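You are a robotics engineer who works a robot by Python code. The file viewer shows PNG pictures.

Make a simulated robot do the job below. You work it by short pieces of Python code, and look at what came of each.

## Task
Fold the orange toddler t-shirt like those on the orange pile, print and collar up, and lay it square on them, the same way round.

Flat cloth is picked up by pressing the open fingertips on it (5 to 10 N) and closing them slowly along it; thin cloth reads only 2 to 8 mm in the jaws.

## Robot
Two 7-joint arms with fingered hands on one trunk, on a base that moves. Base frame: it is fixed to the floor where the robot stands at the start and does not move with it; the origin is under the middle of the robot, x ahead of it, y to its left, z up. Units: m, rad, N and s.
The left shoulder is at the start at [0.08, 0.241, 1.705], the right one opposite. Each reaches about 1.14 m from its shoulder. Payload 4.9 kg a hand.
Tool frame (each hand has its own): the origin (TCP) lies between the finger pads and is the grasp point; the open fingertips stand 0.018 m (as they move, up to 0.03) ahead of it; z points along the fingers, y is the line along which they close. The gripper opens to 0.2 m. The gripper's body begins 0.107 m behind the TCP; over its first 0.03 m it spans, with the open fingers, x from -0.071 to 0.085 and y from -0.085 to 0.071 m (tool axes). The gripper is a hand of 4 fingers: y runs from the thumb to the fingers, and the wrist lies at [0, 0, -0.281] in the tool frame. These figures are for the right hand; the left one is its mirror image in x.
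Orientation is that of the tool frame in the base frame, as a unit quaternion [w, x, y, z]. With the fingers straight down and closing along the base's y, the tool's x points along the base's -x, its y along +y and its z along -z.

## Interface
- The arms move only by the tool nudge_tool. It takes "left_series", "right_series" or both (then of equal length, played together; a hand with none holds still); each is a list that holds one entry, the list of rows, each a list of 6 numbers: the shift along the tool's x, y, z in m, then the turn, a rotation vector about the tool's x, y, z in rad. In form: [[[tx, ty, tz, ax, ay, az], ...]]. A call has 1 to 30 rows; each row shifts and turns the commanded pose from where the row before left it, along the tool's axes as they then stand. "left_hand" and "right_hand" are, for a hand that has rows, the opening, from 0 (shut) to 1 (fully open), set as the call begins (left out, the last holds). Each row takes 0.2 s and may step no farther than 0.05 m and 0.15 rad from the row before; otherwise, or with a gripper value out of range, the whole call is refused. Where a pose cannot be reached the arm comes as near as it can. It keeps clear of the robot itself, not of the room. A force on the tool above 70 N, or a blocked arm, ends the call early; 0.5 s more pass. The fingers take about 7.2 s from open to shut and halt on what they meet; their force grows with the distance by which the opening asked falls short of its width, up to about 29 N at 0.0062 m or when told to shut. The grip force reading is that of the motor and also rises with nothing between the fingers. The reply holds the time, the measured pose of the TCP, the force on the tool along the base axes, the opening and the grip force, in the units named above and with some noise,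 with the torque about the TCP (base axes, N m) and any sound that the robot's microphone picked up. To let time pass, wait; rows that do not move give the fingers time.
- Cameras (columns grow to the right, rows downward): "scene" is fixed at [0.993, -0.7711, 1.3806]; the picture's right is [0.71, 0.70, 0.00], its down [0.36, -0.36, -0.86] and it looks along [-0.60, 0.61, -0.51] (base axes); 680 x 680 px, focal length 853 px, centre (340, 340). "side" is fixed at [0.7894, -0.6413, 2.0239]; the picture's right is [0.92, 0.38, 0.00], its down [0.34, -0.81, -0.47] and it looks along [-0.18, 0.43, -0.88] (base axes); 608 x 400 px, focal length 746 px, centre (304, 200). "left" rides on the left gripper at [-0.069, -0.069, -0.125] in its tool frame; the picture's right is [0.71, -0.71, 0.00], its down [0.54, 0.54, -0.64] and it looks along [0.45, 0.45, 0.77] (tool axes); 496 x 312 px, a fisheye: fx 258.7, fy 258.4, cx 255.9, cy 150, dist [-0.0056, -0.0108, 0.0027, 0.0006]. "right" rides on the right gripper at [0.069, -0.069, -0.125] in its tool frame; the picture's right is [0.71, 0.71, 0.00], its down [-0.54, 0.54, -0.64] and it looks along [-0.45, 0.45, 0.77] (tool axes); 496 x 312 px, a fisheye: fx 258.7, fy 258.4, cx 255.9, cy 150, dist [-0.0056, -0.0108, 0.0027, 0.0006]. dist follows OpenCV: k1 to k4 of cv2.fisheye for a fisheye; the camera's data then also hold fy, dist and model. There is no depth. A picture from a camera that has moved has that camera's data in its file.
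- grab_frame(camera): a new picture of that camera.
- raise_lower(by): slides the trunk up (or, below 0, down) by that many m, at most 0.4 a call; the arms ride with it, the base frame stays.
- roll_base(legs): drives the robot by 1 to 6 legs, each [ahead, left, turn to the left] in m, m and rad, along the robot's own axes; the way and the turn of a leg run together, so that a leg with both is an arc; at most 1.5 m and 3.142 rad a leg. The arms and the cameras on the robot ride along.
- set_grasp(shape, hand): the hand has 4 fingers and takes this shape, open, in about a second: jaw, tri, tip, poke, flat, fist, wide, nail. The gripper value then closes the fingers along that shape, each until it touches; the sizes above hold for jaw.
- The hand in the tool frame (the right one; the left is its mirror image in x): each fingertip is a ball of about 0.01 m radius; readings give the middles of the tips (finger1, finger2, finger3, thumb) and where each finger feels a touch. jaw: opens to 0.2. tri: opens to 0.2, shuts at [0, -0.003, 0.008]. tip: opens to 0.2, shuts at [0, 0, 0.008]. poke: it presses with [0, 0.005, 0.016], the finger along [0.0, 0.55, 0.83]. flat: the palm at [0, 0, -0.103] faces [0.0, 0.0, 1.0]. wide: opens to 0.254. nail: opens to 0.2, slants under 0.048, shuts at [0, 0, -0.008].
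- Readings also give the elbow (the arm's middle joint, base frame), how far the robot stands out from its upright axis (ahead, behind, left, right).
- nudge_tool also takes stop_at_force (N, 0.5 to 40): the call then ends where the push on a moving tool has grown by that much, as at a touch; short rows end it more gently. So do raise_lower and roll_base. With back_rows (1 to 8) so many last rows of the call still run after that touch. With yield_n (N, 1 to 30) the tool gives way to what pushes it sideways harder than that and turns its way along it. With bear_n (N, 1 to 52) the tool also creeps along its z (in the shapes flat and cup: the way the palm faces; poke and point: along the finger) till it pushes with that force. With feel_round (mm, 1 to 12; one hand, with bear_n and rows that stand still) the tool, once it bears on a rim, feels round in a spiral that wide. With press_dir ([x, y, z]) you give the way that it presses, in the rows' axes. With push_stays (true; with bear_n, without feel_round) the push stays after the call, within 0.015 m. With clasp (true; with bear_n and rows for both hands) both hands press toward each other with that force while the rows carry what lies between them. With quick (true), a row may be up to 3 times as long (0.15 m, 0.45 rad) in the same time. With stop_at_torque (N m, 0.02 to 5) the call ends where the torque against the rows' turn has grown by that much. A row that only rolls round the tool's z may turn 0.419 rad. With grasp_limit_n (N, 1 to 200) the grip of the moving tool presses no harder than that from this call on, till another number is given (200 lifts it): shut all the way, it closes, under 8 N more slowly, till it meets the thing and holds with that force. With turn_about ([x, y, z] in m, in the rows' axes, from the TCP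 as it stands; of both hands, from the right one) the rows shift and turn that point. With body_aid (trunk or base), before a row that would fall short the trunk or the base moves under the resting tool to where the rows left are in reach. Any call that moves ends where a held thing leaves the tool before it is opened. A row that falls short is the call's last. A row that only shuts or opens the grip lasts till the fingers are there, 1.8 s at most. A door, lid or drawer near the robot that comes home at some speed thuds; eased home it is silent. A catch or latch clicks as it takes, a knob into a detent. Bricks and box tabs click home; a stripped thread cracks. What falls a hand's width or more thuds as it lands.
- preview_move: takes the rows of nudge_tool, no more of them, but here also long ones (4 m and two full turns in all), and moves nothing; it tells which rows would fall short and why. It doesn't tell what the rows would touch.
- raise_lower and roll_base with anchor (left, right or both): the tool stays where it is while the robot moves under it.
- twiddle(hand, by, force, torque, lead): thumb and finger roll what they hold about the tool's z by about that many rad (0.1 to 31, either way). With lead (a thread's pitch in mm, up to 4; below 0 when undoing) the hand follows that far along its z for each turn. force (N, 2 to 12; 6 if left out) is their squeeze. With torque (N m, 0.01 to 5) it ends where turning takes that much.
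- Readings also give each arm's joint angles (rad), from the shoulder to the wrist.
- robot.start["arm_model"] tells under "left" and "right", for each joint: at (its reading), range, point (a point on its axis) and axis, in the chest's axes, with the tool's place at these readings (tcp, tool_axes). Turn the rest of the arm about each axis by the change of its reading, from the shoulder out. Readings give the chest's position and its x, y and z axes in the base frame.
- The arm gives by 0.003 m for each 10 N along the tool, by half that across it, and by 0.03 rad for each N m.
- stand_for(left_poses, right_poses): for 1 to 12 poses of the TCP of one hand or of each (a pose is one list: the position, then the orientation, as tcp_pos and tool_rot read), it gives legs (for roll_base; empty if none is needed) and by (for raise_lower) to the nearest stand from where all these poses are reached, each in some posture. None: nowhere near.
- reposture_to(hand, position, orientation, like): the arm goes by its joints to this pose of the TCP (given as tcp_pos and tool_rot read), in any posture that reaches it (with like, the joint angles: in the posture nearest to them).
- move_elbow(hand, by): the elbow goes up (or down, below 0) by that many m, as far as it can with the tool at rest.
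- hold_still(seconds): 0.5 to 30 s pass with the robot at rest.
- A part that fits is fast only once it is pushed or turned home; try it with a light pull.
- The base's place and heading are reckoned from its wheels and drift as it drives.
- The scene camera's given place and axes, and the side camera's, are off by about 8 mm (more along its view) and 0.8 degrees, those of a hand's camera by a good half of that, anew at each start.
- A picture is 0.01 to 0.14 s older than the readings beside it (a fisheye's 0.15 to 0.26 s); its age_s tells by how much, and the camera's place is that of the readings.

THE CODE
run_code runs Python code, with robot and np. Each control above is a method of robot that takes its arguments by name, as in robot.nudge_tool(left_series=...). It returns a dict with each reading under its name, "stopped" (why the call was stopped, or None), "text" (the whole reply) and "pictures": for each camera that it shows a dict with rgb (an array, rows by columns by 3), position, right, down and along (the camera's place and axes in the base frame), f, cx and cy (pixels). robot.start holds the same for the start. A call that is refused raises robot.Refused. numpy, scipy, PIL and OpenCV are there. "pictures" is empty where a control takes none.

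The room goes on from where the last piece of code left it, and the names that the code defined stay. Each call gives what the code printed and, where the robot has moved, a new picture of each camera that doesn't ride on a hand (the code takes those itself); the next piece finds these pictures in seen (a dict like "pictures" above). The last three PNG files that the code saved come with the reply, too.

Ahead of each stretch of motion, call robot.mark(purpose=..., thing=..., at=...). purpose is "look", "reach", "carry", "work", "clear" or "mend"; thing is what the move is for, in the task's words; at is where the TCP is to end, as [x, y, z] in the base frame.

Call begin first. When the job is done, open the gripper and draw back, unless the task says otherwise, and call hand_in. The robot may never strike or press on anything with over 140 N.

Request:
begin()

```text
The code runs in /workdir/runs/start0.
t: 0.0
left_tcp_pos: [0.5856, 0.0438, 1.1217]
left_tool_rot: [-0.001, 0.0, 1.0, 0.0]
left_wrist_force: [0.0, 0.0, 0.0]
left_ft_torque: [0.0, 0.0, 0.0]
left_width: 0.2
left_grasp_force: 0.1
left_shape: jaw
left_fingertips: [[-0.1105, 0.0003, 0.0079], [0.0004, 0.1106, 0.0082], [0.1101, 0.0001, 0.0084], [-0.0002, -0.1107, 0.0081]]
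left_joint angles: [-1.377, 0.726, 1.538, 1.745, -0.735, -1.721, 1.285]
left_elbow: [0.178, -0.044, 1.372]
right_tcp_pos: [0.4555, -0.5069, 1.1115]
right_tool_rot: [-0.001, 0.0, 1.0, 0.001]
right_wrist_force: [0.0, 0.0, 0.0]
right_ft_torque: [0.0, 0.0, 0.0]
right_width: 0.2
right_grasp_force: 0.1
right_shape: jaw
right_fingertips: [[0.1089, 0.0, 0.0085], [0.0001, 0.1094, 0.0084], [-0.1092, 0.0001, 0.008], [0.0005, -0.1099, 0.0084]]
right_joint angles: [-0.691, 0.386, 1.588, 1.951, -0.41, -1.913, -2.616]
right_elbow: [0.236, -0.166, 1.291]
trunk travel left (down, up): [-0.723, 0.117]
robot x, y, heading: [-0.0001, -0.0038, -0.001]
stands out: [0.71, 0.3, 0.34, 0.63]
chest position: [0.0055, -0.0028, 1.7053]
chest axes: [[1.0, 0.0, -0.0032], [0.0, 1.0, 0.0016], [0.0032, -0.0016, 1.0]]
at 0 s; pictures: scene, side
```

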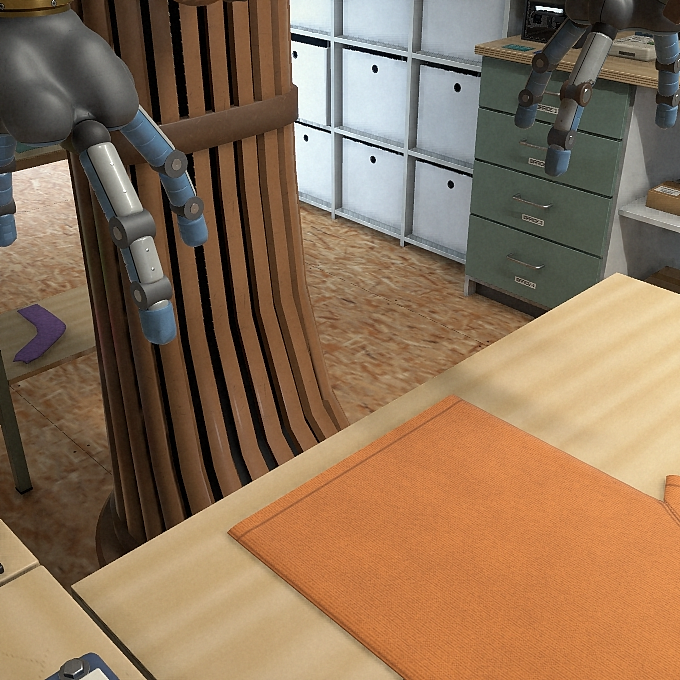

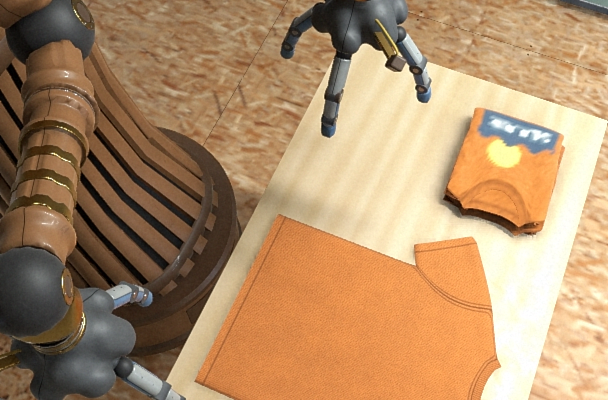

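```python
from PIL import Image
import cv2, json
print(robot.start.keys())
for k,v in robot.start.items():
    if k not in ('pictures','text'): print(k, v)
P={}
for c in ['scene','side','left','right']:
    r=robot.grab_frame(camera=c)
    p=r['pictures'][c]; P[c]=p
    print(c,{k:v for k,v in p.items() if k!='rgb'})
def up(a,s): return Image.fromarray(a).resize((int(a.shape[1]*s),int(a.shape[0]*s)),Image.BICUBIC)
up(P['side']['rgb'],2.5).save('side.png')
up(P['left']['rgb'],2.5).save('left.png')
up(P['right']['rgb'],2.5).save('right.png')
```

```text
dict_keys(['stopped', 'text', 't', 'left_tcp_pos', 'left_tool_rot', 'left_wrist_force', 'left_ft_torque', 'left_width', 'left_grasp_force', 'left_shape', 'left_fingertips', 'left_joint angles', 'left_elbow', 'right_tcp_pos', 'right_tool_rot', 'right_wrist_force', 'right_ft_torque', 'right_width', 'right_grasp_force', 'right_shape', 'right_fingertips', 'right_joint angles', 'right_elbow', 'trunk travel left (down, up)', 'robot x, y, heading', 'stands out', 'chest position', 'chest axes', 'pictures', 'arm_model'])
stopped None
t 0.0
left_tcp_pos [0.5856, 0.0438, 1.1217]
left_tool_rot [-0.001, 0.0, 1.0, 0.0]
left_wrist_force [0.0, 0.0, 0.0]
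left_ft_torque [0.0, 0.0, 0.0]
left_width 0.2
left_grasp_force 0.1
left_shape jaw
left_fingertips [[-0.1105, 0.0003, 0.0079], [0.0004, 0.1106, 0.0082], [0.1101, 0.0001, 0.0084], [-0.0002, -0.1107, 0.0081]]
left_joint angles [-1.377, 0.726, 1.538, 1.745, -0.735, -1.721, 1.285]
left_elbow [0.178, -0.044, 1.372]
right_tcp_pos [0.4555, -0.5069, 1.1115]
right_tool_rot [-0.001, 0.0, 1.0, 0.001]
right_wrist_force [0.0, 0.0, 0.0]
right_ft_torque [0.0, 0.0, 0.0]
right_width 0.2
right_grasp_force 0.1
right_shape jaw
right_fingertips [[0.1089, 0.0, 0.0085], [0.0001, 0.1094, 0.0084], [-0.1092, 0.0001, 0.008], [0.0005, -0.1099, 0.0084]]
right_joint angles [-0.691, 0.386, 1.588, 1.951, -0.41, -1.913, -2.616]
right_elbow [0.236, -0.166, 1.291]
trunk travel left (down, up) [-0.723, 0.117]
robot x, y, heading [-0.0001, -0.0038, -0.001]
stands out [0.71, 0.3, 0.34, 0.63]
chest position [0.0055, -0.0028, 1.7053]
chest axes [[1.0, 0.0, -0.0032], [0.0, 1.0, 0.0016], [0.0032, -0.0016, 1.0]]
arm_model {'left': {'at': [-1.37794, 0.72658, 1.53816, 1.7462, -0.73461, -1.72177, 1.28491], 'range': [[-1.8675, 1.8675], [-1.15192, 2.16421], [-2.56563, 2.56563], [0.03491, 2.56563], [-2.86234, 2.86234], [-2.00713, 2.00713], [-3.00197, 3.00197]], 'point': [[0.0741, 0.2439, 0.1103], [0.0745, 0.2437, 0.0], [0.0919, 0.1561, -0.1001], [0.1733, -0.0414, -0.3326], [0.3109, -0.03, -0.3424], [0.577, 0.0483, -0.2991], [0.5773, 0.0481, -0.3691]], 'axis': [[-0.0032, 0.0016, 1.0], [-0.9815, -0.1917, -0.0029], [-0.1297, 0.6532, 0.746], [0.109, -0.7384, 0.6655], [-0.9478, -0.2791, -0.1543], [0.2818, -0.9595, 0.0044], [-0.0051, 0.003, 1.0]], 'slides': [False, False, False, False, False, False, False], 'tcp': [0.5784, 0.0475, -0.5798], 'tool_axes': [[-1.0, 0.0002, -0.0051], [0.0003, 1.0, -0.003], [0.0051, -0.003, -1.0]]},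 'right': {'at': [-0.69063, 0.38642, 1.58825, 1.95093, -0.4105, -1.91358, -2.61677], 'range': [[-1.8675, 1.8675], [-1.15192, 2.16421], [-2.56563, 2.56563], [0.03491, 2.56563], [-2.86234, 2.86234], [-2.00713, 2.00713], [-3.00197, 3.00197]], 'point': [[0.0741, -0.238, 0.1111], [0.0745, -0.2381, 0.0008], [0.1139, -0.2061, -0.1234], [0.2316, -0.1638, -0.4133], [0.3147, -0.2742, -0.404], [0.4468, -0.5026, -0.3084], [0.4472, -0.5028, -0.3784]], 'axis': [[0.0032, -0.0016, -1.0], [0.637, -0.7709, 0.0033], [0.2935, 0.2385, -0.9257], [-0.7239, -0.5771, -0.3782], [0.4709, -0.8138, 0.3405], [-0.865, -0.5018, -0.0032], [0.0051, -0.0023, -1.0]], 'slides': [False, False, False, False, False, False, False], 'tcp': [0.4483, -0.5033, -0.5891], 'tool_axes': [[-1.0, -0.0009, -0.0051], [-0.0009, 1.0, -0.0024], [0.0051, -0.0023, -1.0]]}}
scene {'position': array([ 0.993 , -0.7711,  1.3806]), 'right': array([0.7128, 0.7014, 0.    ]), 'down': array([ 0.3552, -0.361 , -0.8623]), 'along': array([-0.6048,  0.6146, -0.5065]), 'f': 853.2, 'cx': 340.0, 'cy': 340.0, 'age_s': 0.032}
side {'position': array([ 0.7894, -0.6413,  2.0239]), 'right': array([0.9238, 0.3829, 0.    ]), 'down': array([ 0.3378, -0.815 , -0.4709]), 'along': array([-0.1803,  0.435 , -0.8822]), 'f': 746.4, 'cx': 304.0, 'cy': 200.0, 'age_s': 0.031}
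left {'position': array([ 0.6555, -0.0263,  1.2475]), 'right': array([-0.7083, -0.7059,  0.001 ]), 'down': array([-0.5394,  0.5422,  0.6442]), 'along': array([-0.4554,  0.4557, -0.7648]), 'f': 258.7, 'cx': 255.9, 'cy': 150.0, 'fy': 258.4, 'dist': array([-0.0056, -0.0108,  0.0027,  0.0006]), 'model': 'fisheye', 'age_s': 0.181}
right {'position': array([ 0.3853, -0.5784,  1.2369]), 'right': array([-0.7066,  0.7076,  0.0021]), 'down': array([0.5432, 0.5405, 0.6425]), 'along': array([ 0.4535,  0.4551, -0.7663]), 'f': 258.7, 'cx': 255.9, 'cy': 150.0, 'fy': 258.4, 'dist': array([-0.0056, -0.0108,  0.0027,  0.0006]), 'model': 'fisheye', 'age_s': 0.184}
at 0 s; pictures: side.png, left.png, right.png
```

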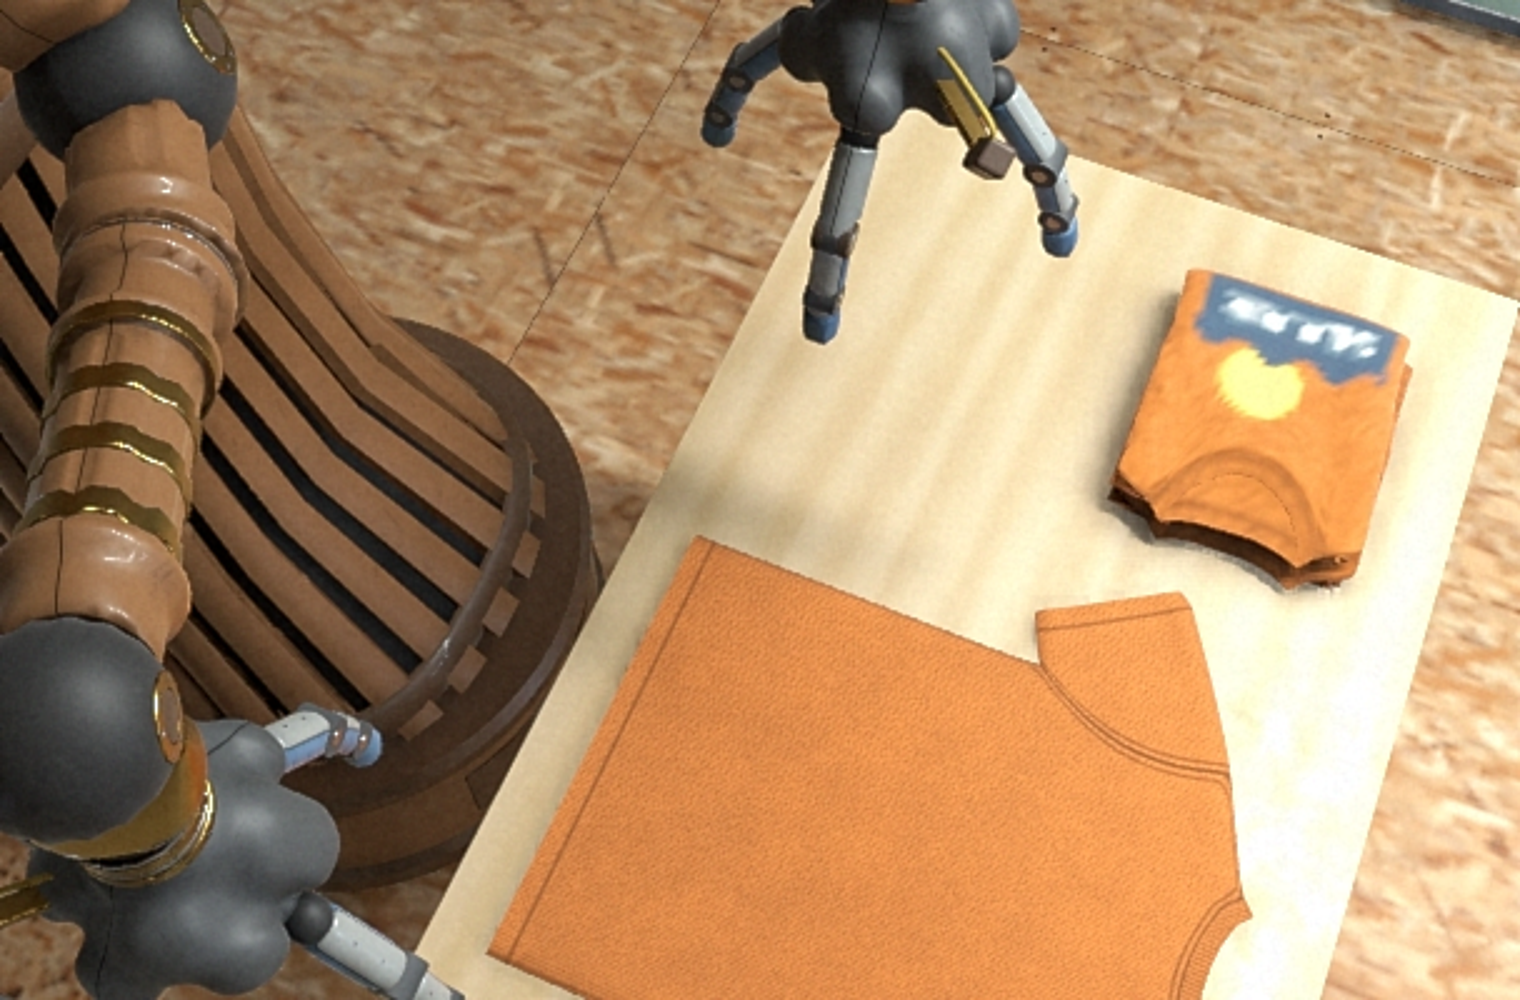

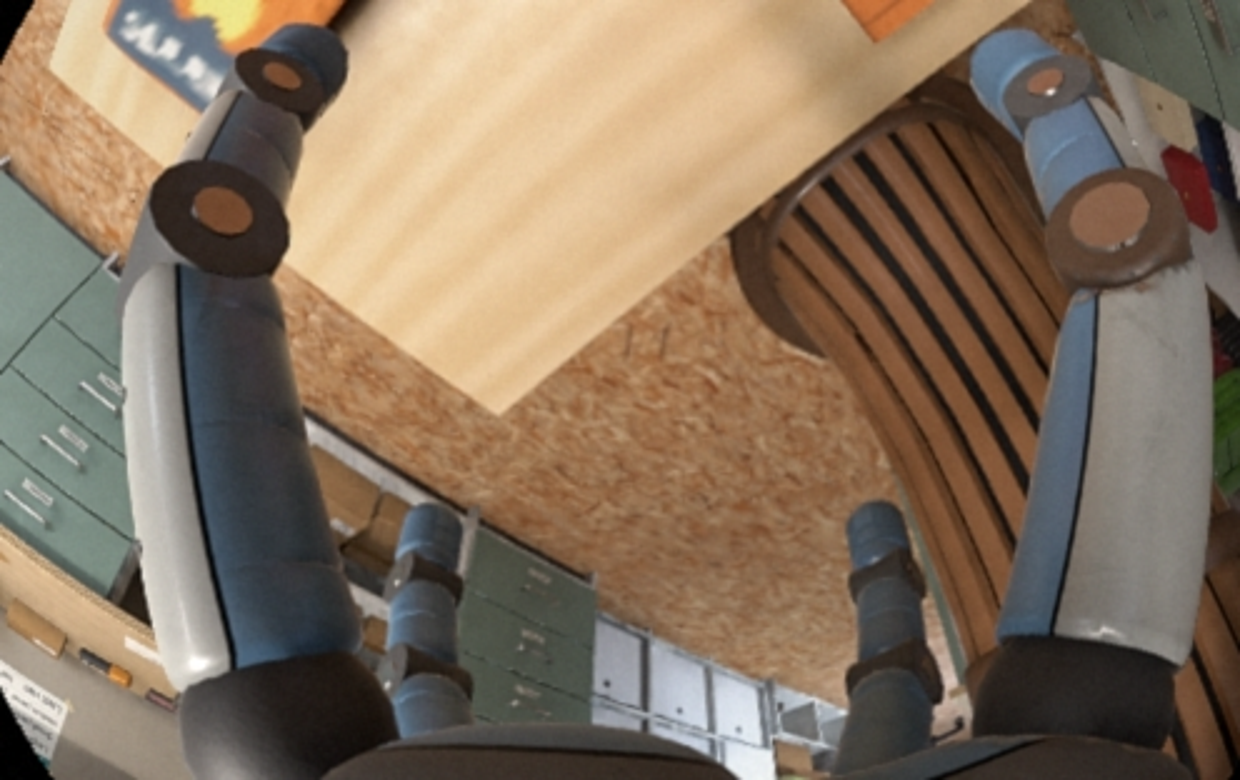

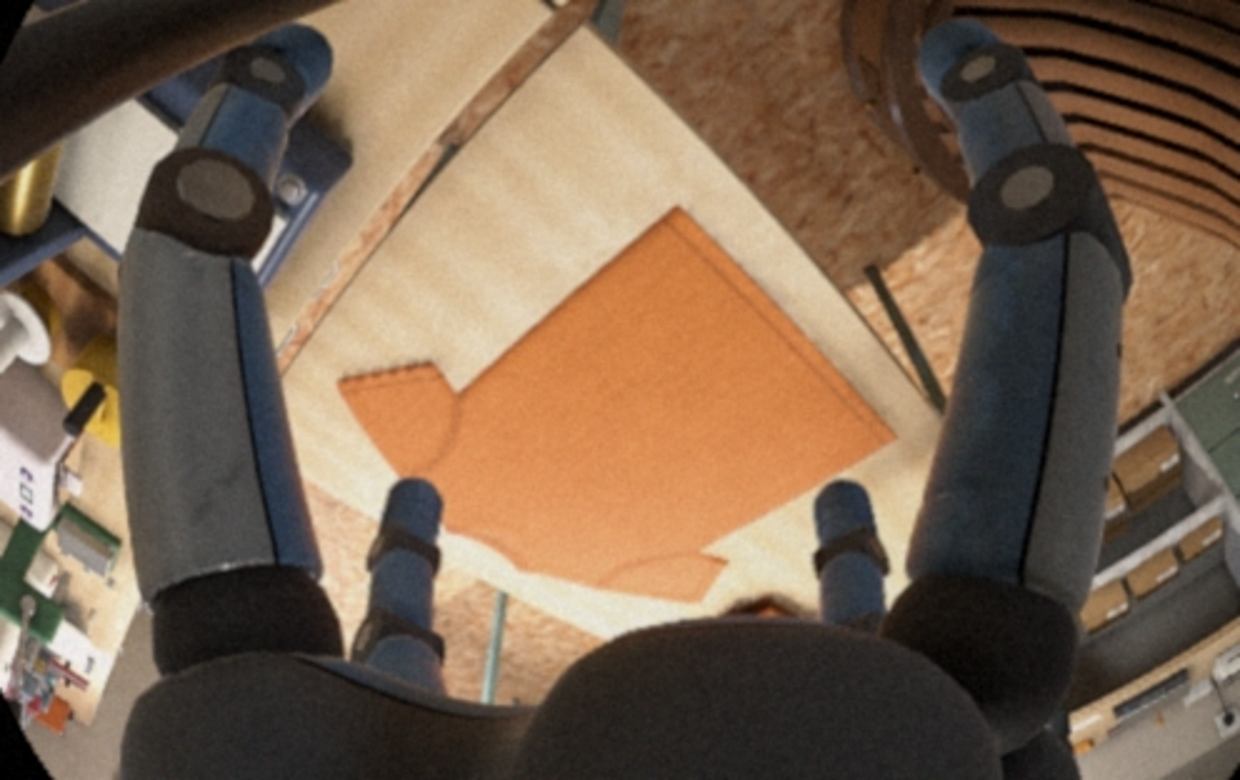

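```python
def ray(p,u,v):
    if p.get('model')=='fisheye':
        K=np.array([[p['f'],0,p['cx']],[0,p['fy'],p['cy']],[0,0,1.]])
        x,y=cv2.fisheye.undistortPoints(np.array([[[u,v]]],float),K,np.array(p['dist'],float))[0,0]
    else:
        x=(u-p['cx'])/p['f']; y=(v-p['cy'])/p['f']
    d=x*np.array(p['right'])+y*np.array(p['down'])+np.array(p['along'])
    return np.array(p['position']),d/np.linalg.norm(d)
def onz(p,u,v,z):
    o,d=ray(p,u,v); return o+d*(z-o[2])/d[2]
def tri(obs):
    A=np.zeros((3,3));b=np.zeros(3);R=[ray(*o) for o in obs]
    for o,d in R:
        M=np.eye(3)-np.outer(d,d);A+=M;b+=M@o
    X=np.linalg.solve(A,b)
    return X.round(4),[round(float(np.linalg.norm(np.cross(X-o,d))),4) for o,d in R]
def proj(p,X):
    X=np.atleast_2d(X)-np.array(p['position'])
    x=X@np.array(p['right']);y=X@np.array(p['down']);z=X@np.array(p['along'])
    if p.get('model')=='fisheye':
        r=np.hypot(x,y);th=np.arctan2(r,z);k=p['dist']
        td=th*(1+k[0]*th**2+k[1]*th**4+k[2]*th**6+k[3]*th**8)
        return np.stack([p['cx']+p['f']*td*x/np.maximum(r,1e-9),p['cy']+p['fy']*td*y/np.maximum(r,1e-9)],1)
    uv=np.stack([p['cx']+p['f']*x/z,p['cy']+p['f']*y/z],1); uv[z<=0]=-1e4
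    return uv
s=2.5
def q(u,v): return ((u+.5)/s-.5,(v+.5)/s-.5)
print('hemL',tri([(P['side'],*q(697,536)),(P['scene'],457,395),(P['left'],*q(876,42)),(P['right'],*q(897,436))]))
print('hemR',tri([(P['side'],*q(488,953)),(P['scene'],228,532),(P['right'],*q(678,205))]))
print('pitL',tri([(P['side'],*q(1039,664)),(P['scene'],664,501),(P['right'],*q(702,551))]))
print('tblR',tri([(P['scene'],71,586),(P['right'],*q(586,26))]))
print('tblL',tri([(P['scene'],616,273),(P['left'],*q(499,415))]))
print('tblLfar',tri([(P['side'],*q(1522,302)),(P['left'],*q(50,68))]))
```

```text
hemL (array([ 0.5077, -0.0905,  0.8198]), [0.0041, 0.0052, 0.0116, 0.0068])
hemR (array([ 0.5042, -0.4225,  0.8233]), [0.0038, 0.0027, 0.0029])
pitL (array([ 0.7706, -0.092 ,  0.818 ]), [0.0018, 0.003, 0.0029])
tblR (array([ 0.4542, -0.5564,  0.821 ]), [0.0002, 0.0002])
tblL (array([0.4585, 0.3712, 0.8036]), [0.0059, 0.0059])
tblLfar (array([1.026 , 0.359 , 0.7982]), [0.0012, 0.0012])
at 0 s; pictures: none, as the robot has not moved
```

```python
def topview(p,z,x0=0.4,x1=1.1,y0=-0.65,y1=0.45,res=0.001,grid=True,name=None):
    # image: right = -y, up = +x
    xs=np.arange(x1,x0,-res); ys=np.arange(y1,y0,-res)
    X,Y=np.meshgrid(xs,ys,indexing='ij')
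    uv=proj(p,np.stack([X.ravel(),Y.ravel(),np.full(X.size,z)],1)).astype(np.float32)
    im=cv2.remap(np.ascontiguousarray(p['rgb']),uv[:,0].reshape(X.shape),uv[:,1].reshape(X.shape),cv2.INTER_CUBIC)
    if grid:
        ov=im.copy()
        for x in np.arange(np.ceil(x0*20)/20,x1,0.05):
            r=int(round((x1-x)/res)); cv2.line(ov,(0,r),(im.shape[1],r),(0,0,255),1); cv2.putText(im,'%.2f'%x,(2,r-2),0,0.45,(0,255,0),1);cv2.putText(ov,'%.2f'%x,(2,r-2),0,0.45,(0,120,0),1)
        for y in np.arange(np.ceil(y0*20)/20,y1,0.05):
            c=int(round((y1-y)/res)); cv2.line(ov,(c,0),(c,im.shape[0]),(0,0,255),1); cv2.putText(im,'%.2f'%y,(c+2,12),0,0.4,(0,255,0),1);cv2.putText(ov,'%.2f'%y,(c+2,12),0,0.4,(0,120,0),1)
        im=cv2.addWeighted(im,0.7,ov,0.3,0)
    if name: Image.fromarray(im).save(name)
    return im
topview(P['side'],0.82,res=0.0008,name='a.png');topview(P['right'],0.82,res=0.0008,name='b.png')
Image.fromarray(P['side']['rgb'][90:250,420:590]).resize((1190,1120),Image.BICUBIC).save('c.png')
```

```text
at 0 s; pictures: a.png, b.png, c.png
```

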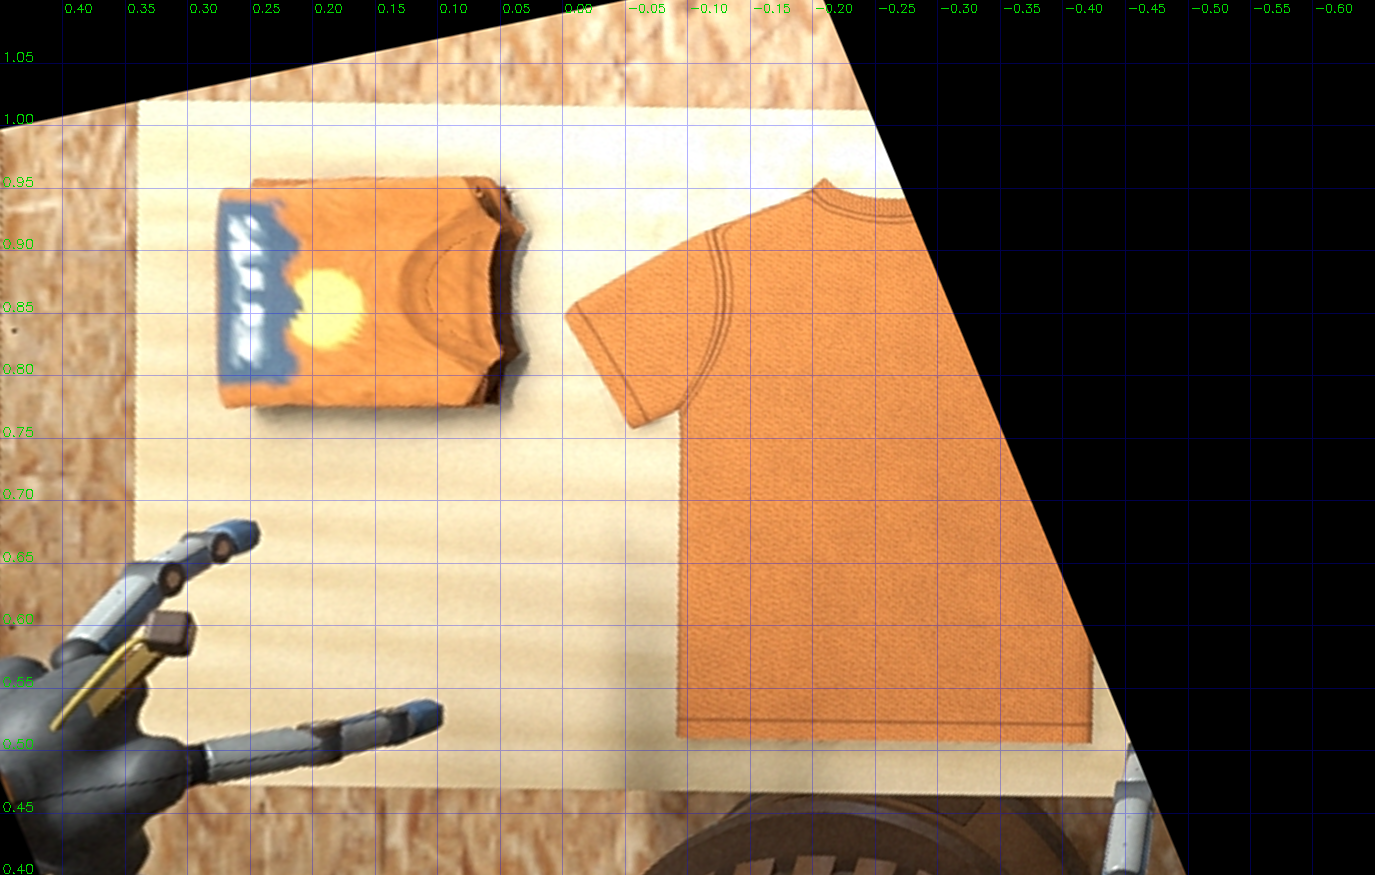

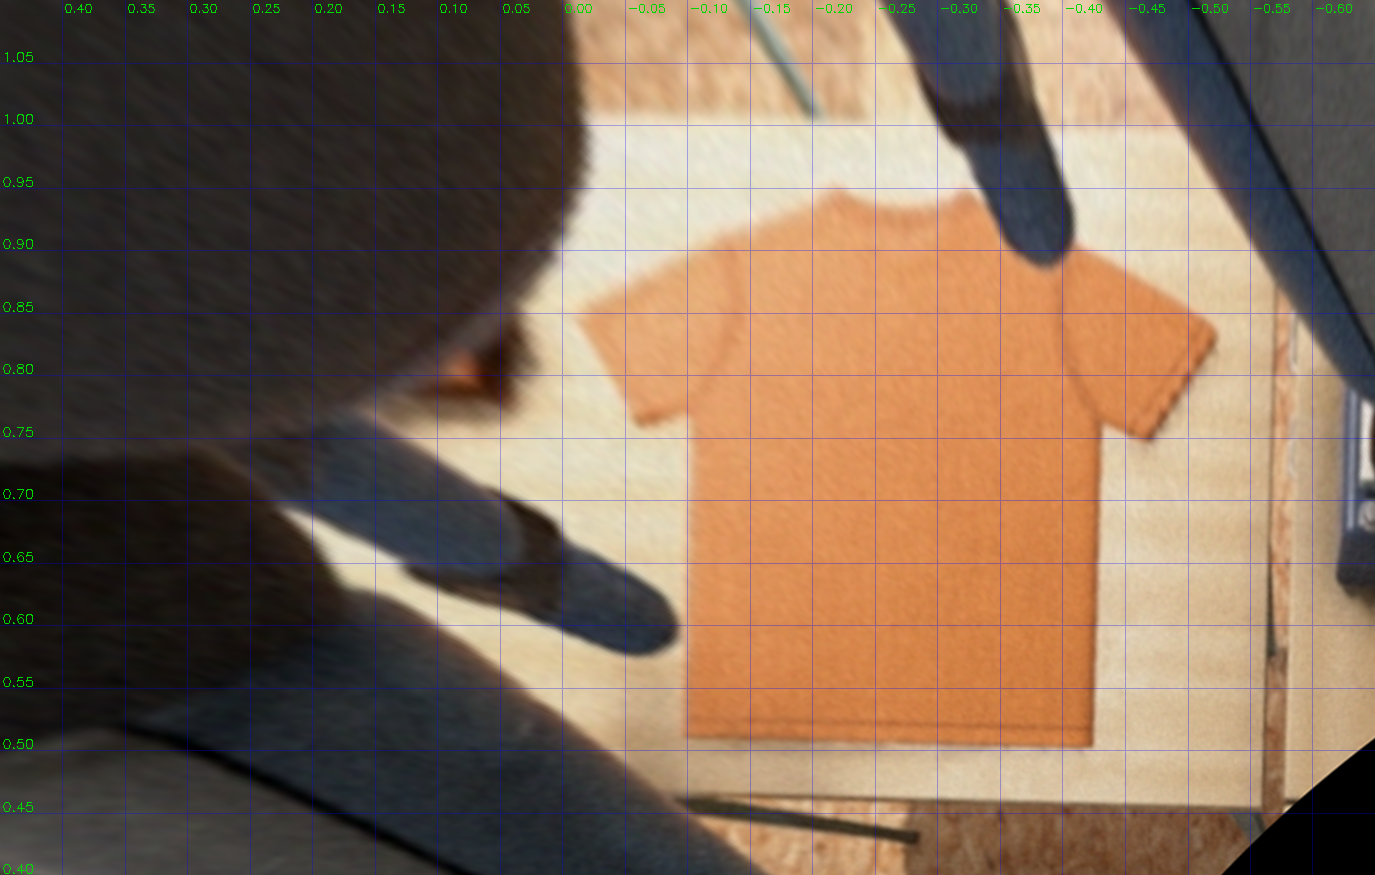

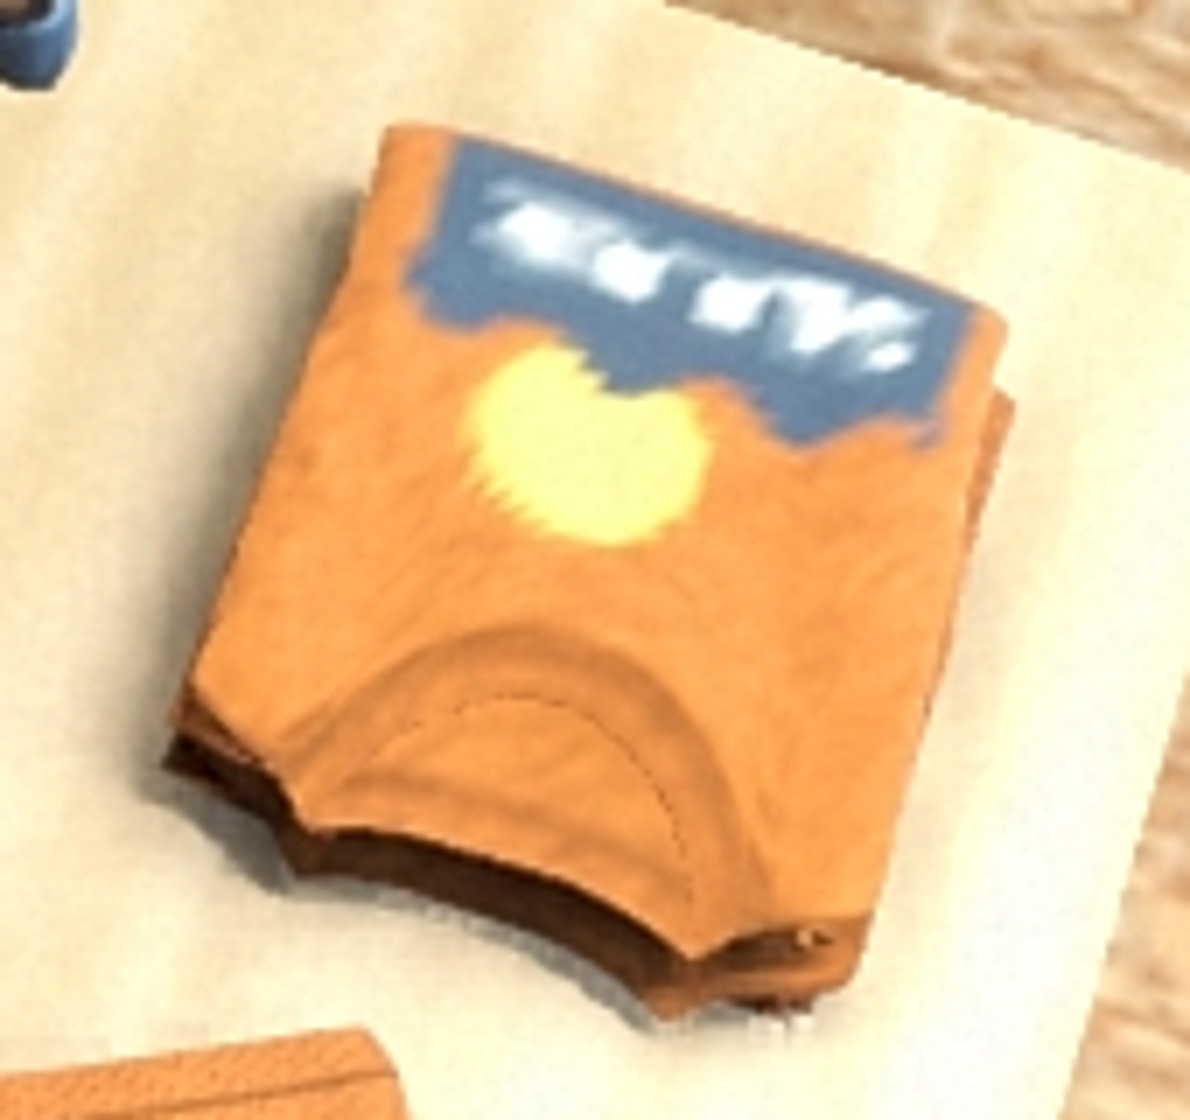

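```python
from scipy.spatial.transform import Rotation as Rot, Slerp
def Rq(qw): return Rot.from_quat([qw[1],qw[2],qw[3],qw[0]])
def qR(R): x=R.as_quat(); return [float(x[3]),float(x[0]),float(x[1]),float(x[2])]
R0=Rot.from_matrix(np.diag([-1.,1,-1]))
def ori(yaw,tilt=(0,0,0)): return Rot.from_rotvec(np.radians(tilt))*Rot.from_euler('z',yaw,degrees=True)*R0
def pose(p,R): return [float(v) for v in p]+qR(R)
im=P['scene']['rgb'].copy()
for z,rs in [(0.82,[0.15,0.2]),(0.6,[0.15,0.2]),(0.4,[0.2,0.25]),(0.1,[0.3])]:
    for r in rs:
        a=np.linspace(0,2*np.pi,100);uv=proj(P['scene'],np.stack([r*np.cos(a),r*np.sin(a),a*0+z],1))
        cv2.polylines(im,[uv.round().astype(np.int32)],True,(0,255,0) if z==0.82 else (0,255,255),1)
Image.fromarray(im).save('a.png')
zt=0.84
Ls=[pose((0.82,-0.03,zt),ori(-55)),pose((0.82,-0.32,zt),ori(-55)),pose((0.55,-0.415,zt),ori(-90)),pose((0.55,-0.275,zt),ori(-90)),pose((0.93,-0.19,zt),ori(0))]
Rs=[pose((0.55,-0.10,zt),ori(90)),pose((0.55,-0.245,zt),ori(90)),pose((0.81,-0.49,zt),ori(55)),pose((0.81,-0.2,zt),ori(55)),pose((0.93,-0.33,zt),ori(0))]
print(robot.stand_for(left_poses=Ls,right_poses=Rs)['text'])
AM=robot.start['arm_model']
def fk(h,qj,full=False):
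    m=AM[h];R=np.eye(3);t=np.zeros(3);pts=[];axs=[]
    for i in range(7):
        p=R@np.array(m['point'][i])+t;a=R@np.array(m['axis'][i]);a/=np.linalg.norm(a)
        pts.append(p);axs.append(a)
        Ri=Rot.from_rotvec(a*(qj[i]-m['at'][i])).as_matrix()
        R=Ri@R;t=Ri@(t-p)+p
    tcp=R@np.array(m['tcp'])+t;T=R@np.array(m['tool_axes']).T
    return (tcp,T,np.array(pts),np.array(axs)) if full else (tcp,T)
for h in ['left','right']:
    qj=np.array(AM[h]['at'])
    for d in [0,0.5]:
        q2=qj.copy();q2[6]+=d
        T=fk(h,q2)[1];print(h,q2[6],np.degrees(np.arctan2(-T[0,1],T[1,1])))
```

```text
legs: [[0.45, -0.15, 0.0]]
by: -0.1
left 1.28491 -0.017188733338262707
left 1.78491 28.63069738587315
right -2.61677 0.051566187638906434
right -2.11677 -28.595922252950775
at 0 s; pictures: scene, side, a.png
```

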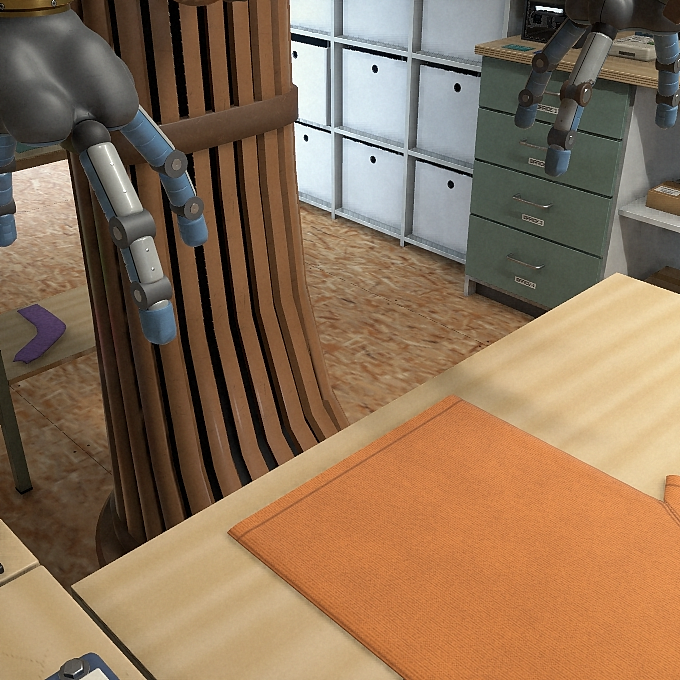

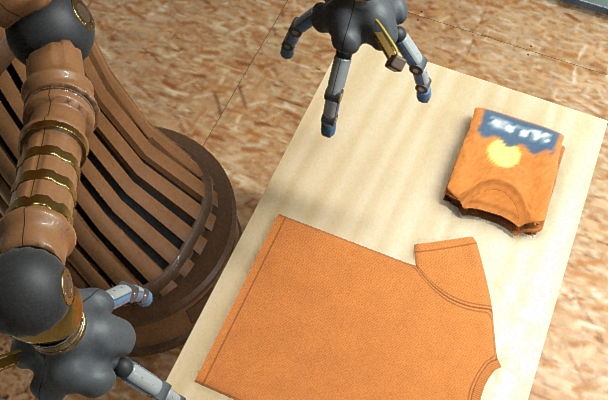

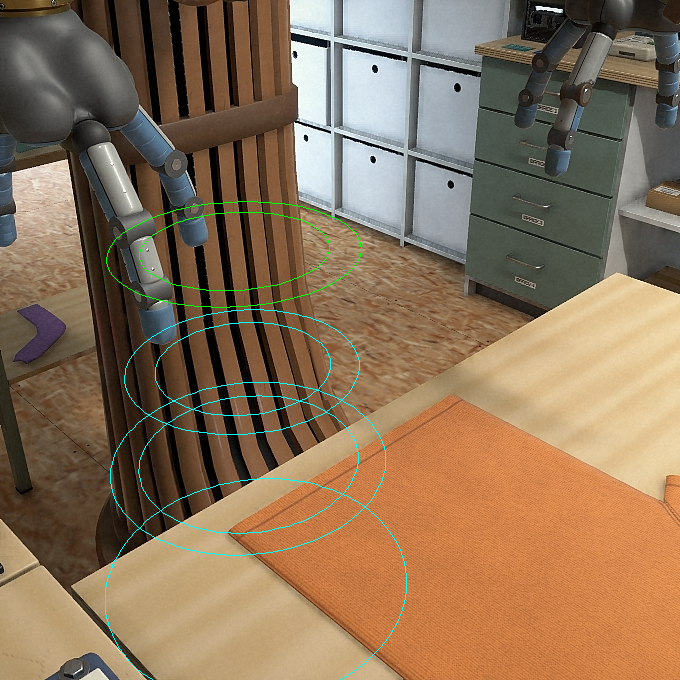

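```python
from scipy.optimize import least_squares
def ik(h,p,R,chest,elbow_pref,q0=None,heading=0,w=0.02):
    Rh=Rot.from_euler('z',heading,degrees=True)
    pc=Rh.inv().apply(np.array(p)-chest);Rc=(Rh.inv()*R).as_matrix();ec=Rh.inv().apply(np.array(elbow_pref)-chest)
    rg=np.array(AM[h]['range']);best=None
    rs=np.random.RandomState(0)
    for k in range(1 if q0 is not None else 12):
        x0=np.clip(q0,rg[:,0]+1e-3,rg[:,1]-1e-3) if q0 is not None else rs.uniform(rg[:,0]*0.7,rg[:,1]*0.7)
        x0=np.clip(x0,rg[:,0]+0.051,rg[:,1]-0.051)
        def f(x):
            t,T,pts,_=fk(h,x,True)
            return np.r_[(t-pc)*3,Rot.from_matrix(T@Rc.T).as_rotvec(),w*(pts[3]-ec),0.0005*x]
        s_=least_squares(f,x0,bounds=(rg[:,0]+0.05,rg[:,1]-0.05),max_nfev=60)
        if best is None or s_.cost<best.cost: best=s_
    t,T,pts,_=fk(h,best.x,True)
    return best.x.round(3),np.linalg.norm(t-pc).round(4),(Rh.apply(pts[3])+chest).round(3)
ch=np.array([0.155,-0.22,1.455])
for nm,h,p,yw,e in [('Lfar0','left',(0.82,-0.03,zt),-59,(0.5,0.3,1.25)),('Lfar1','left',(0.82,-0.32,zt),-121,(0.5,0.2,1.25)),
   ('Rnear0','right',(0.55,-0.10,zt),-90,(0.35,-0.7,1.15)),('Rnear1','right',(0.55,-0.245,zt),-90,(0.35,-0.7,1.15)),
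   ('Rfar0','right',(0.81,-0.49,zt),-121,(0.5,-0.8,1.25)),('Rfar1','right',(0.81,-0.2,zt),-59,(0.5,-0.7,1.25)),
   ('Lnear0','left',(0.55,-0.415,zt),-90,(0.35,0.2,1.15))]:
    print(nm,*ik(h,p,ori(yw),ch,e))
ch0=np.array([0.0055,-0.003,1.705])
print(*ik('left',(0.67,0.19,1.17),ori(-59),ch0,(0.35,0.52,1.5)))
print(*ik('right',(0.40,0.12,1.17),ori(-90),ch0,(0.2,-0.48,1.4)))
topview(P['right'],0.82,x0=0.2,x1=1.3,y0=-1.3,y1=-0.3,res=0.0012,name='a.png');
```

```text
Lfar0 [ 0.749  1.06  -1.794  1.52   1.06  -1.355  1.428] 0.0 [0.54  0.256 1.229]
Lfar1 [ 0.092  0.877 -1.333  1.181  0.849 -1.499  0.49 ] 0.0 [0.583 0.016 1.178]
Rnear0 [ 0.368  0.518 -1.614  1.845  0.535 -1.786  1.379] 0.0001 [ 0.451 -0.499  1.067]
Rnear1 [ 0.897  0.66  -2.011  2.072 -2.543  1.722 -1.828] 0.0 [ 0.422 -0.639  1.093]
Rfar0 [ 0.898  1.115 -1.869  1.557  1.104 -1.298  1.334] 0.0 [ 0.508 -0.744  1.25 ]
Rfar1 [ 0.34   0.984 -1.629  1.372  1.004 -1.413  0.554] 0.0 [ 0.594 -0.543  1.207]
Lnear0 [ 0.011  0.501 -1.317  1.674  0.499 -1.785  1.386] 0.0 [ 0.455 -0.014  1.069]
[ 0.79   1.073 -1.668  1.651  1.068 -1.528  1.439] 0.0 [0.385 0.489 1.489]
[ 0.284  0.567 -1.49   1.968  0.617 -1.945  1.444] 0.0 [ 0.326 -0.27   1.331]
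at 0 s; pictures: a.png
```

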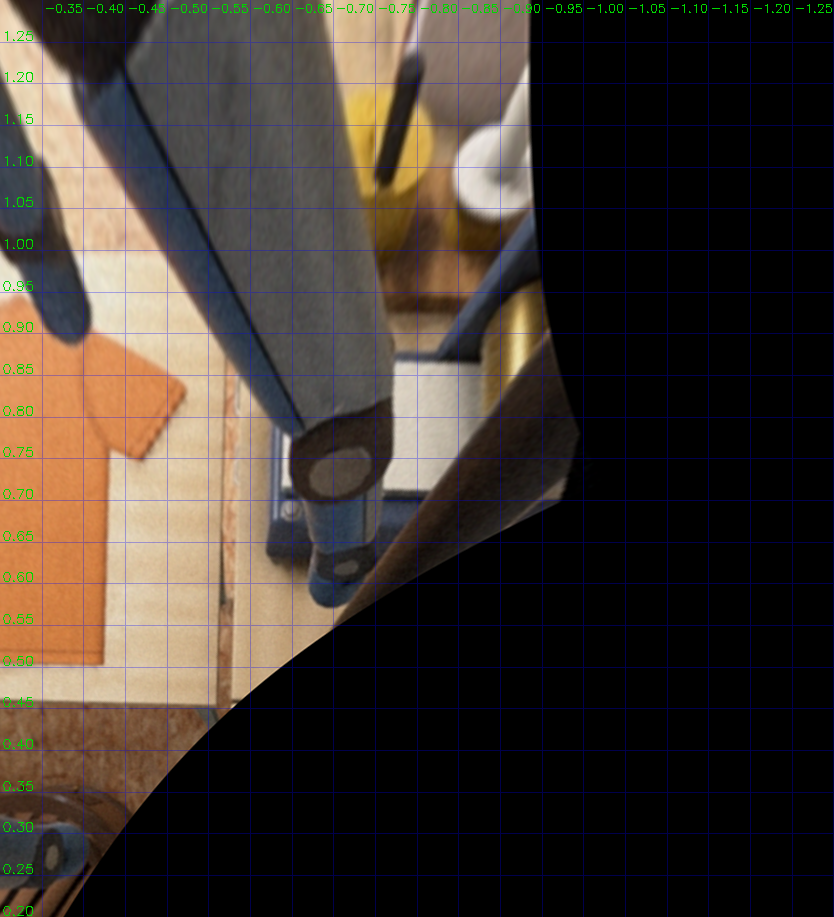

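```python
S={}
def upd(r,show=True):
    S.update({k:v for k,v in r.items() if k not in('pictures','text')})
    if show:
        print('t',r.get('t'),'stopped',r.get('stopped'))
        for h in ['left','right']:
            if h+'_tcp_pos' in r:
                T=Rq(r[h+'_tool_rot']).as_matrix()
                print(' ',h,r[h+'_tcp_pos'],'yaw %.1f'%np.degrees(np.arctan2(-T[0,1],T[1,1])),'z',T[:,2].round(2),'F',r[h+'_wrist_force'],'w',r[h+'_width'],'g',r[h+'_grasp_force'],'elb',r[h+'_elbow'],'q',r[h+'_joint angles'])
    return r
SH='orange toddler t-shirt'
qL=ik('left',(0.67,0.19,1.18),ori(-59),ch0,(0.35,0.52,1.5));qRr=ik('right',(0.40,0.11,1.15),ori(-90),ch0,(0.25,-0.45,1.45),w=0.04)
print(qL,qRr)
robot.mark(purpose='reach',thing=SH,at=[0.82,-0.03,0.84])
r=robot.set_grasp(shape='tip',hand='left');r=robot.set_grasp(shape='tip',hand='right');print(r['text'])
r=upd(robot.reposture_to(hand='left',position=[0.67,0.19,1.18],orientation=qR(ori(-59)),like=[float(v) for v in qL[0]]))
```

```text
(array([ 0.792,  1.073, -1.65 ,  1.665,  1.07 , -1.55 ,  1.44 ]), np.float64(0.0), array([0.385, 0.49 , 1.489])) (array([ 0.34 ,  0.693, -1.65 ,  1.959,  0.72 , -1.816,  1.545]), np.float64(0.0), array([ 0.362, -0.297,  1.361]))
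t: 1.8
left_tcp_pos: [0.5855, 0.0441, 1.122]
left_tool_rot: [-0.001, 0.0, 1.0, 0.001]
left_wrist_force: [0.5, 0.0, -0.1]
left_ft_torque: [0.04, 0.14, -0.02]
left_width: 0.1994
left_grasp_force: 0.1
left_shape: tip
left_fingertips: [[-0.1418, -0.0001, -0.0085], [0.0004, 0.1106, 0.0082], [0.1405, 0.0001, -0.0094], [-0.0002, -0.1107, 0.0081]]
left_joint angles: [-1.377, 0.726, 1.538, 1.747, -0.737, -1.723, 1.285]
left_elbow: [0.178, -0.044, 1.372]
right_tcp_pos: [0.4554, -0.5068, 1.1114]
right_tool_rot: [-0.001, -0.001, 1.0, 0.001]
right_wrist_force: [0.1, 0.0, -0.1]
right_ft_torque: [-0.02, 0.03, 0.0]
right_width: 0.2
right_grasp_force: 0.1
right_shape: tip
right_fingertips: [[0.1444, -0.0007, -0.0123], [0.0001, 0.1094, 0.0084], [-0.144, 0.0003, -0.0121], [0.0005, -0.1099, 0.0084]]
right_joint angles: [-0.689, 0.386, 1.587, 1.95, -0.41, -1.915, -2.616]
right_elbow: [0.236, -0.166, 1.291]
trunk travel left (down, up): [-0.723, 0.117]
robot x, y, heading: [-0.0001, -0.0038, -0.001]
stands out: [0.74, 0.3, 0.34, 0.63]
chest position: [0.0055, -0.0028, 1.7053]
chest axes: [[1.0, 0.0, -0.0032], [0.0, 1.0, 0.0016], [0.0032, -0.0016, 1.0]]
t 12.5 stopped None
  left [0.67, 0.1897, 1.1796] yaw -59.1 z [-0.  0. -1.] F [0.0, -1.3, -0.2] w 0.1994 g 0.1 elb [0.376, 0.487, 1.473] q [0.801, 1.028, -1.607, 1.684, 1.025, -1.599, 1.426]
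  right [0.4554, -0.5054, 1.112] yaw -0.0 z [-0.  0. -1.] F [-0.8, 0.2, 0.1] w 0.1994 g 0.0 elb [0.236, -0.167, 1.291] q [-0.688, 0.386, 1.588, 1.951, -0.408, -1.916, -2.62]
at 12 s; pictures: scene, side
```

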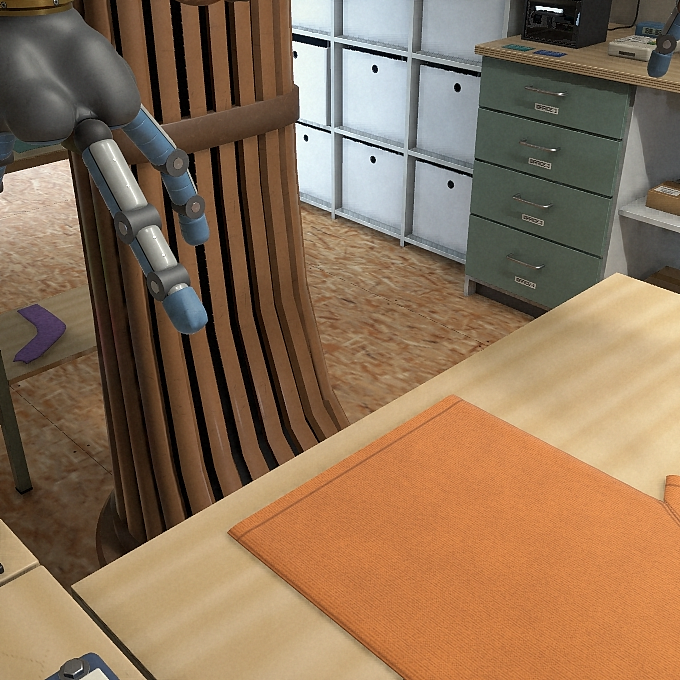

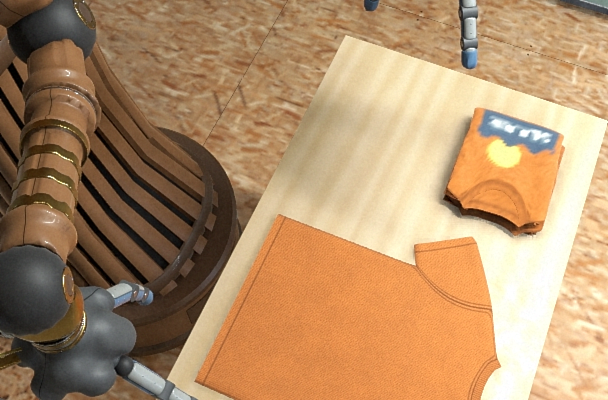

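```python
def grab(c): return robot.grab_frame(camera=c)['pictures'][c]
P1={'left':grab('left')}
robot.mark(purpose='reach',thing=SH,at=[0.55,-0.10,0.84])
r=upd(robot.reposture_to(hand='right',position=[0.40,0.11,1.15],orientation=qR(ori(-90)),like=[float(v) for v in qRr[0]]))
P1['right']=grab('right');P1['side']=grab('side');P1['scene']=grab('scene')
r=upd(robot.roll_base(legs=[[0.15,-0.22,0.0]]));print(r['robot x, y, heading'],r['chest position'])
P2={c:grab(c) for c in ['left','right','side','scene']}
up(P2['left']['rgb'],2.5).save('left.png');up(P2['right']['rgb'],2.5).save('right.png')
```

```text
t 21.0 stopped None
  left [0.67, 0.1909, 1.1795] yaw -59.1 z [-0.  0. -1.] F [0.0, -2.0, -0.6] w 0.1994 g 0.2 elb [0.376, 0.487, 1.473] q [0.801, 1.028, -1.607, 1.686, 1.025, -1.599, 1.426]
  right [0.4003, 0.1105, 1.1504] yaw -90.0 z [ 0. -0. -1.] F [0.4, 0.7, -0.5] w 0.1994 g 0.0 elb [0.347, -0.294, 1.349] q [0.349, 0.651, -1.63, 1.976, 0.677, -1.854, 1.518]
t 23.5 stopped None
  left [0.8211, -0.0309, 1.1792] yaw -59.3 z [-0.  0. -1.] F [-1.0, 0.5, 0.0] w 0.1994 g 0.0 elb [0.527, 0.268, 1.473] q [0.801, 1.028, -1.607, 1.686, 1.025, -1.599, 1.426]
  right [0.5509, -0.1098, 1.1496] yaw -90.4 z [ 0.  0. -1.] F [-1.4, 0.1, -0.9] w 0.1994 g 0.1 elb [0.494, -0.513, 1.348] q [0.351, 0.651, -1.632, 1.974, 0.675, -1.854, 1.518]
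[0.1444, -0.2186, -0.001] [0.1578, -0.2165, 1.7054]
at 23 s; pictures: scene, side, left.png, right.png
```

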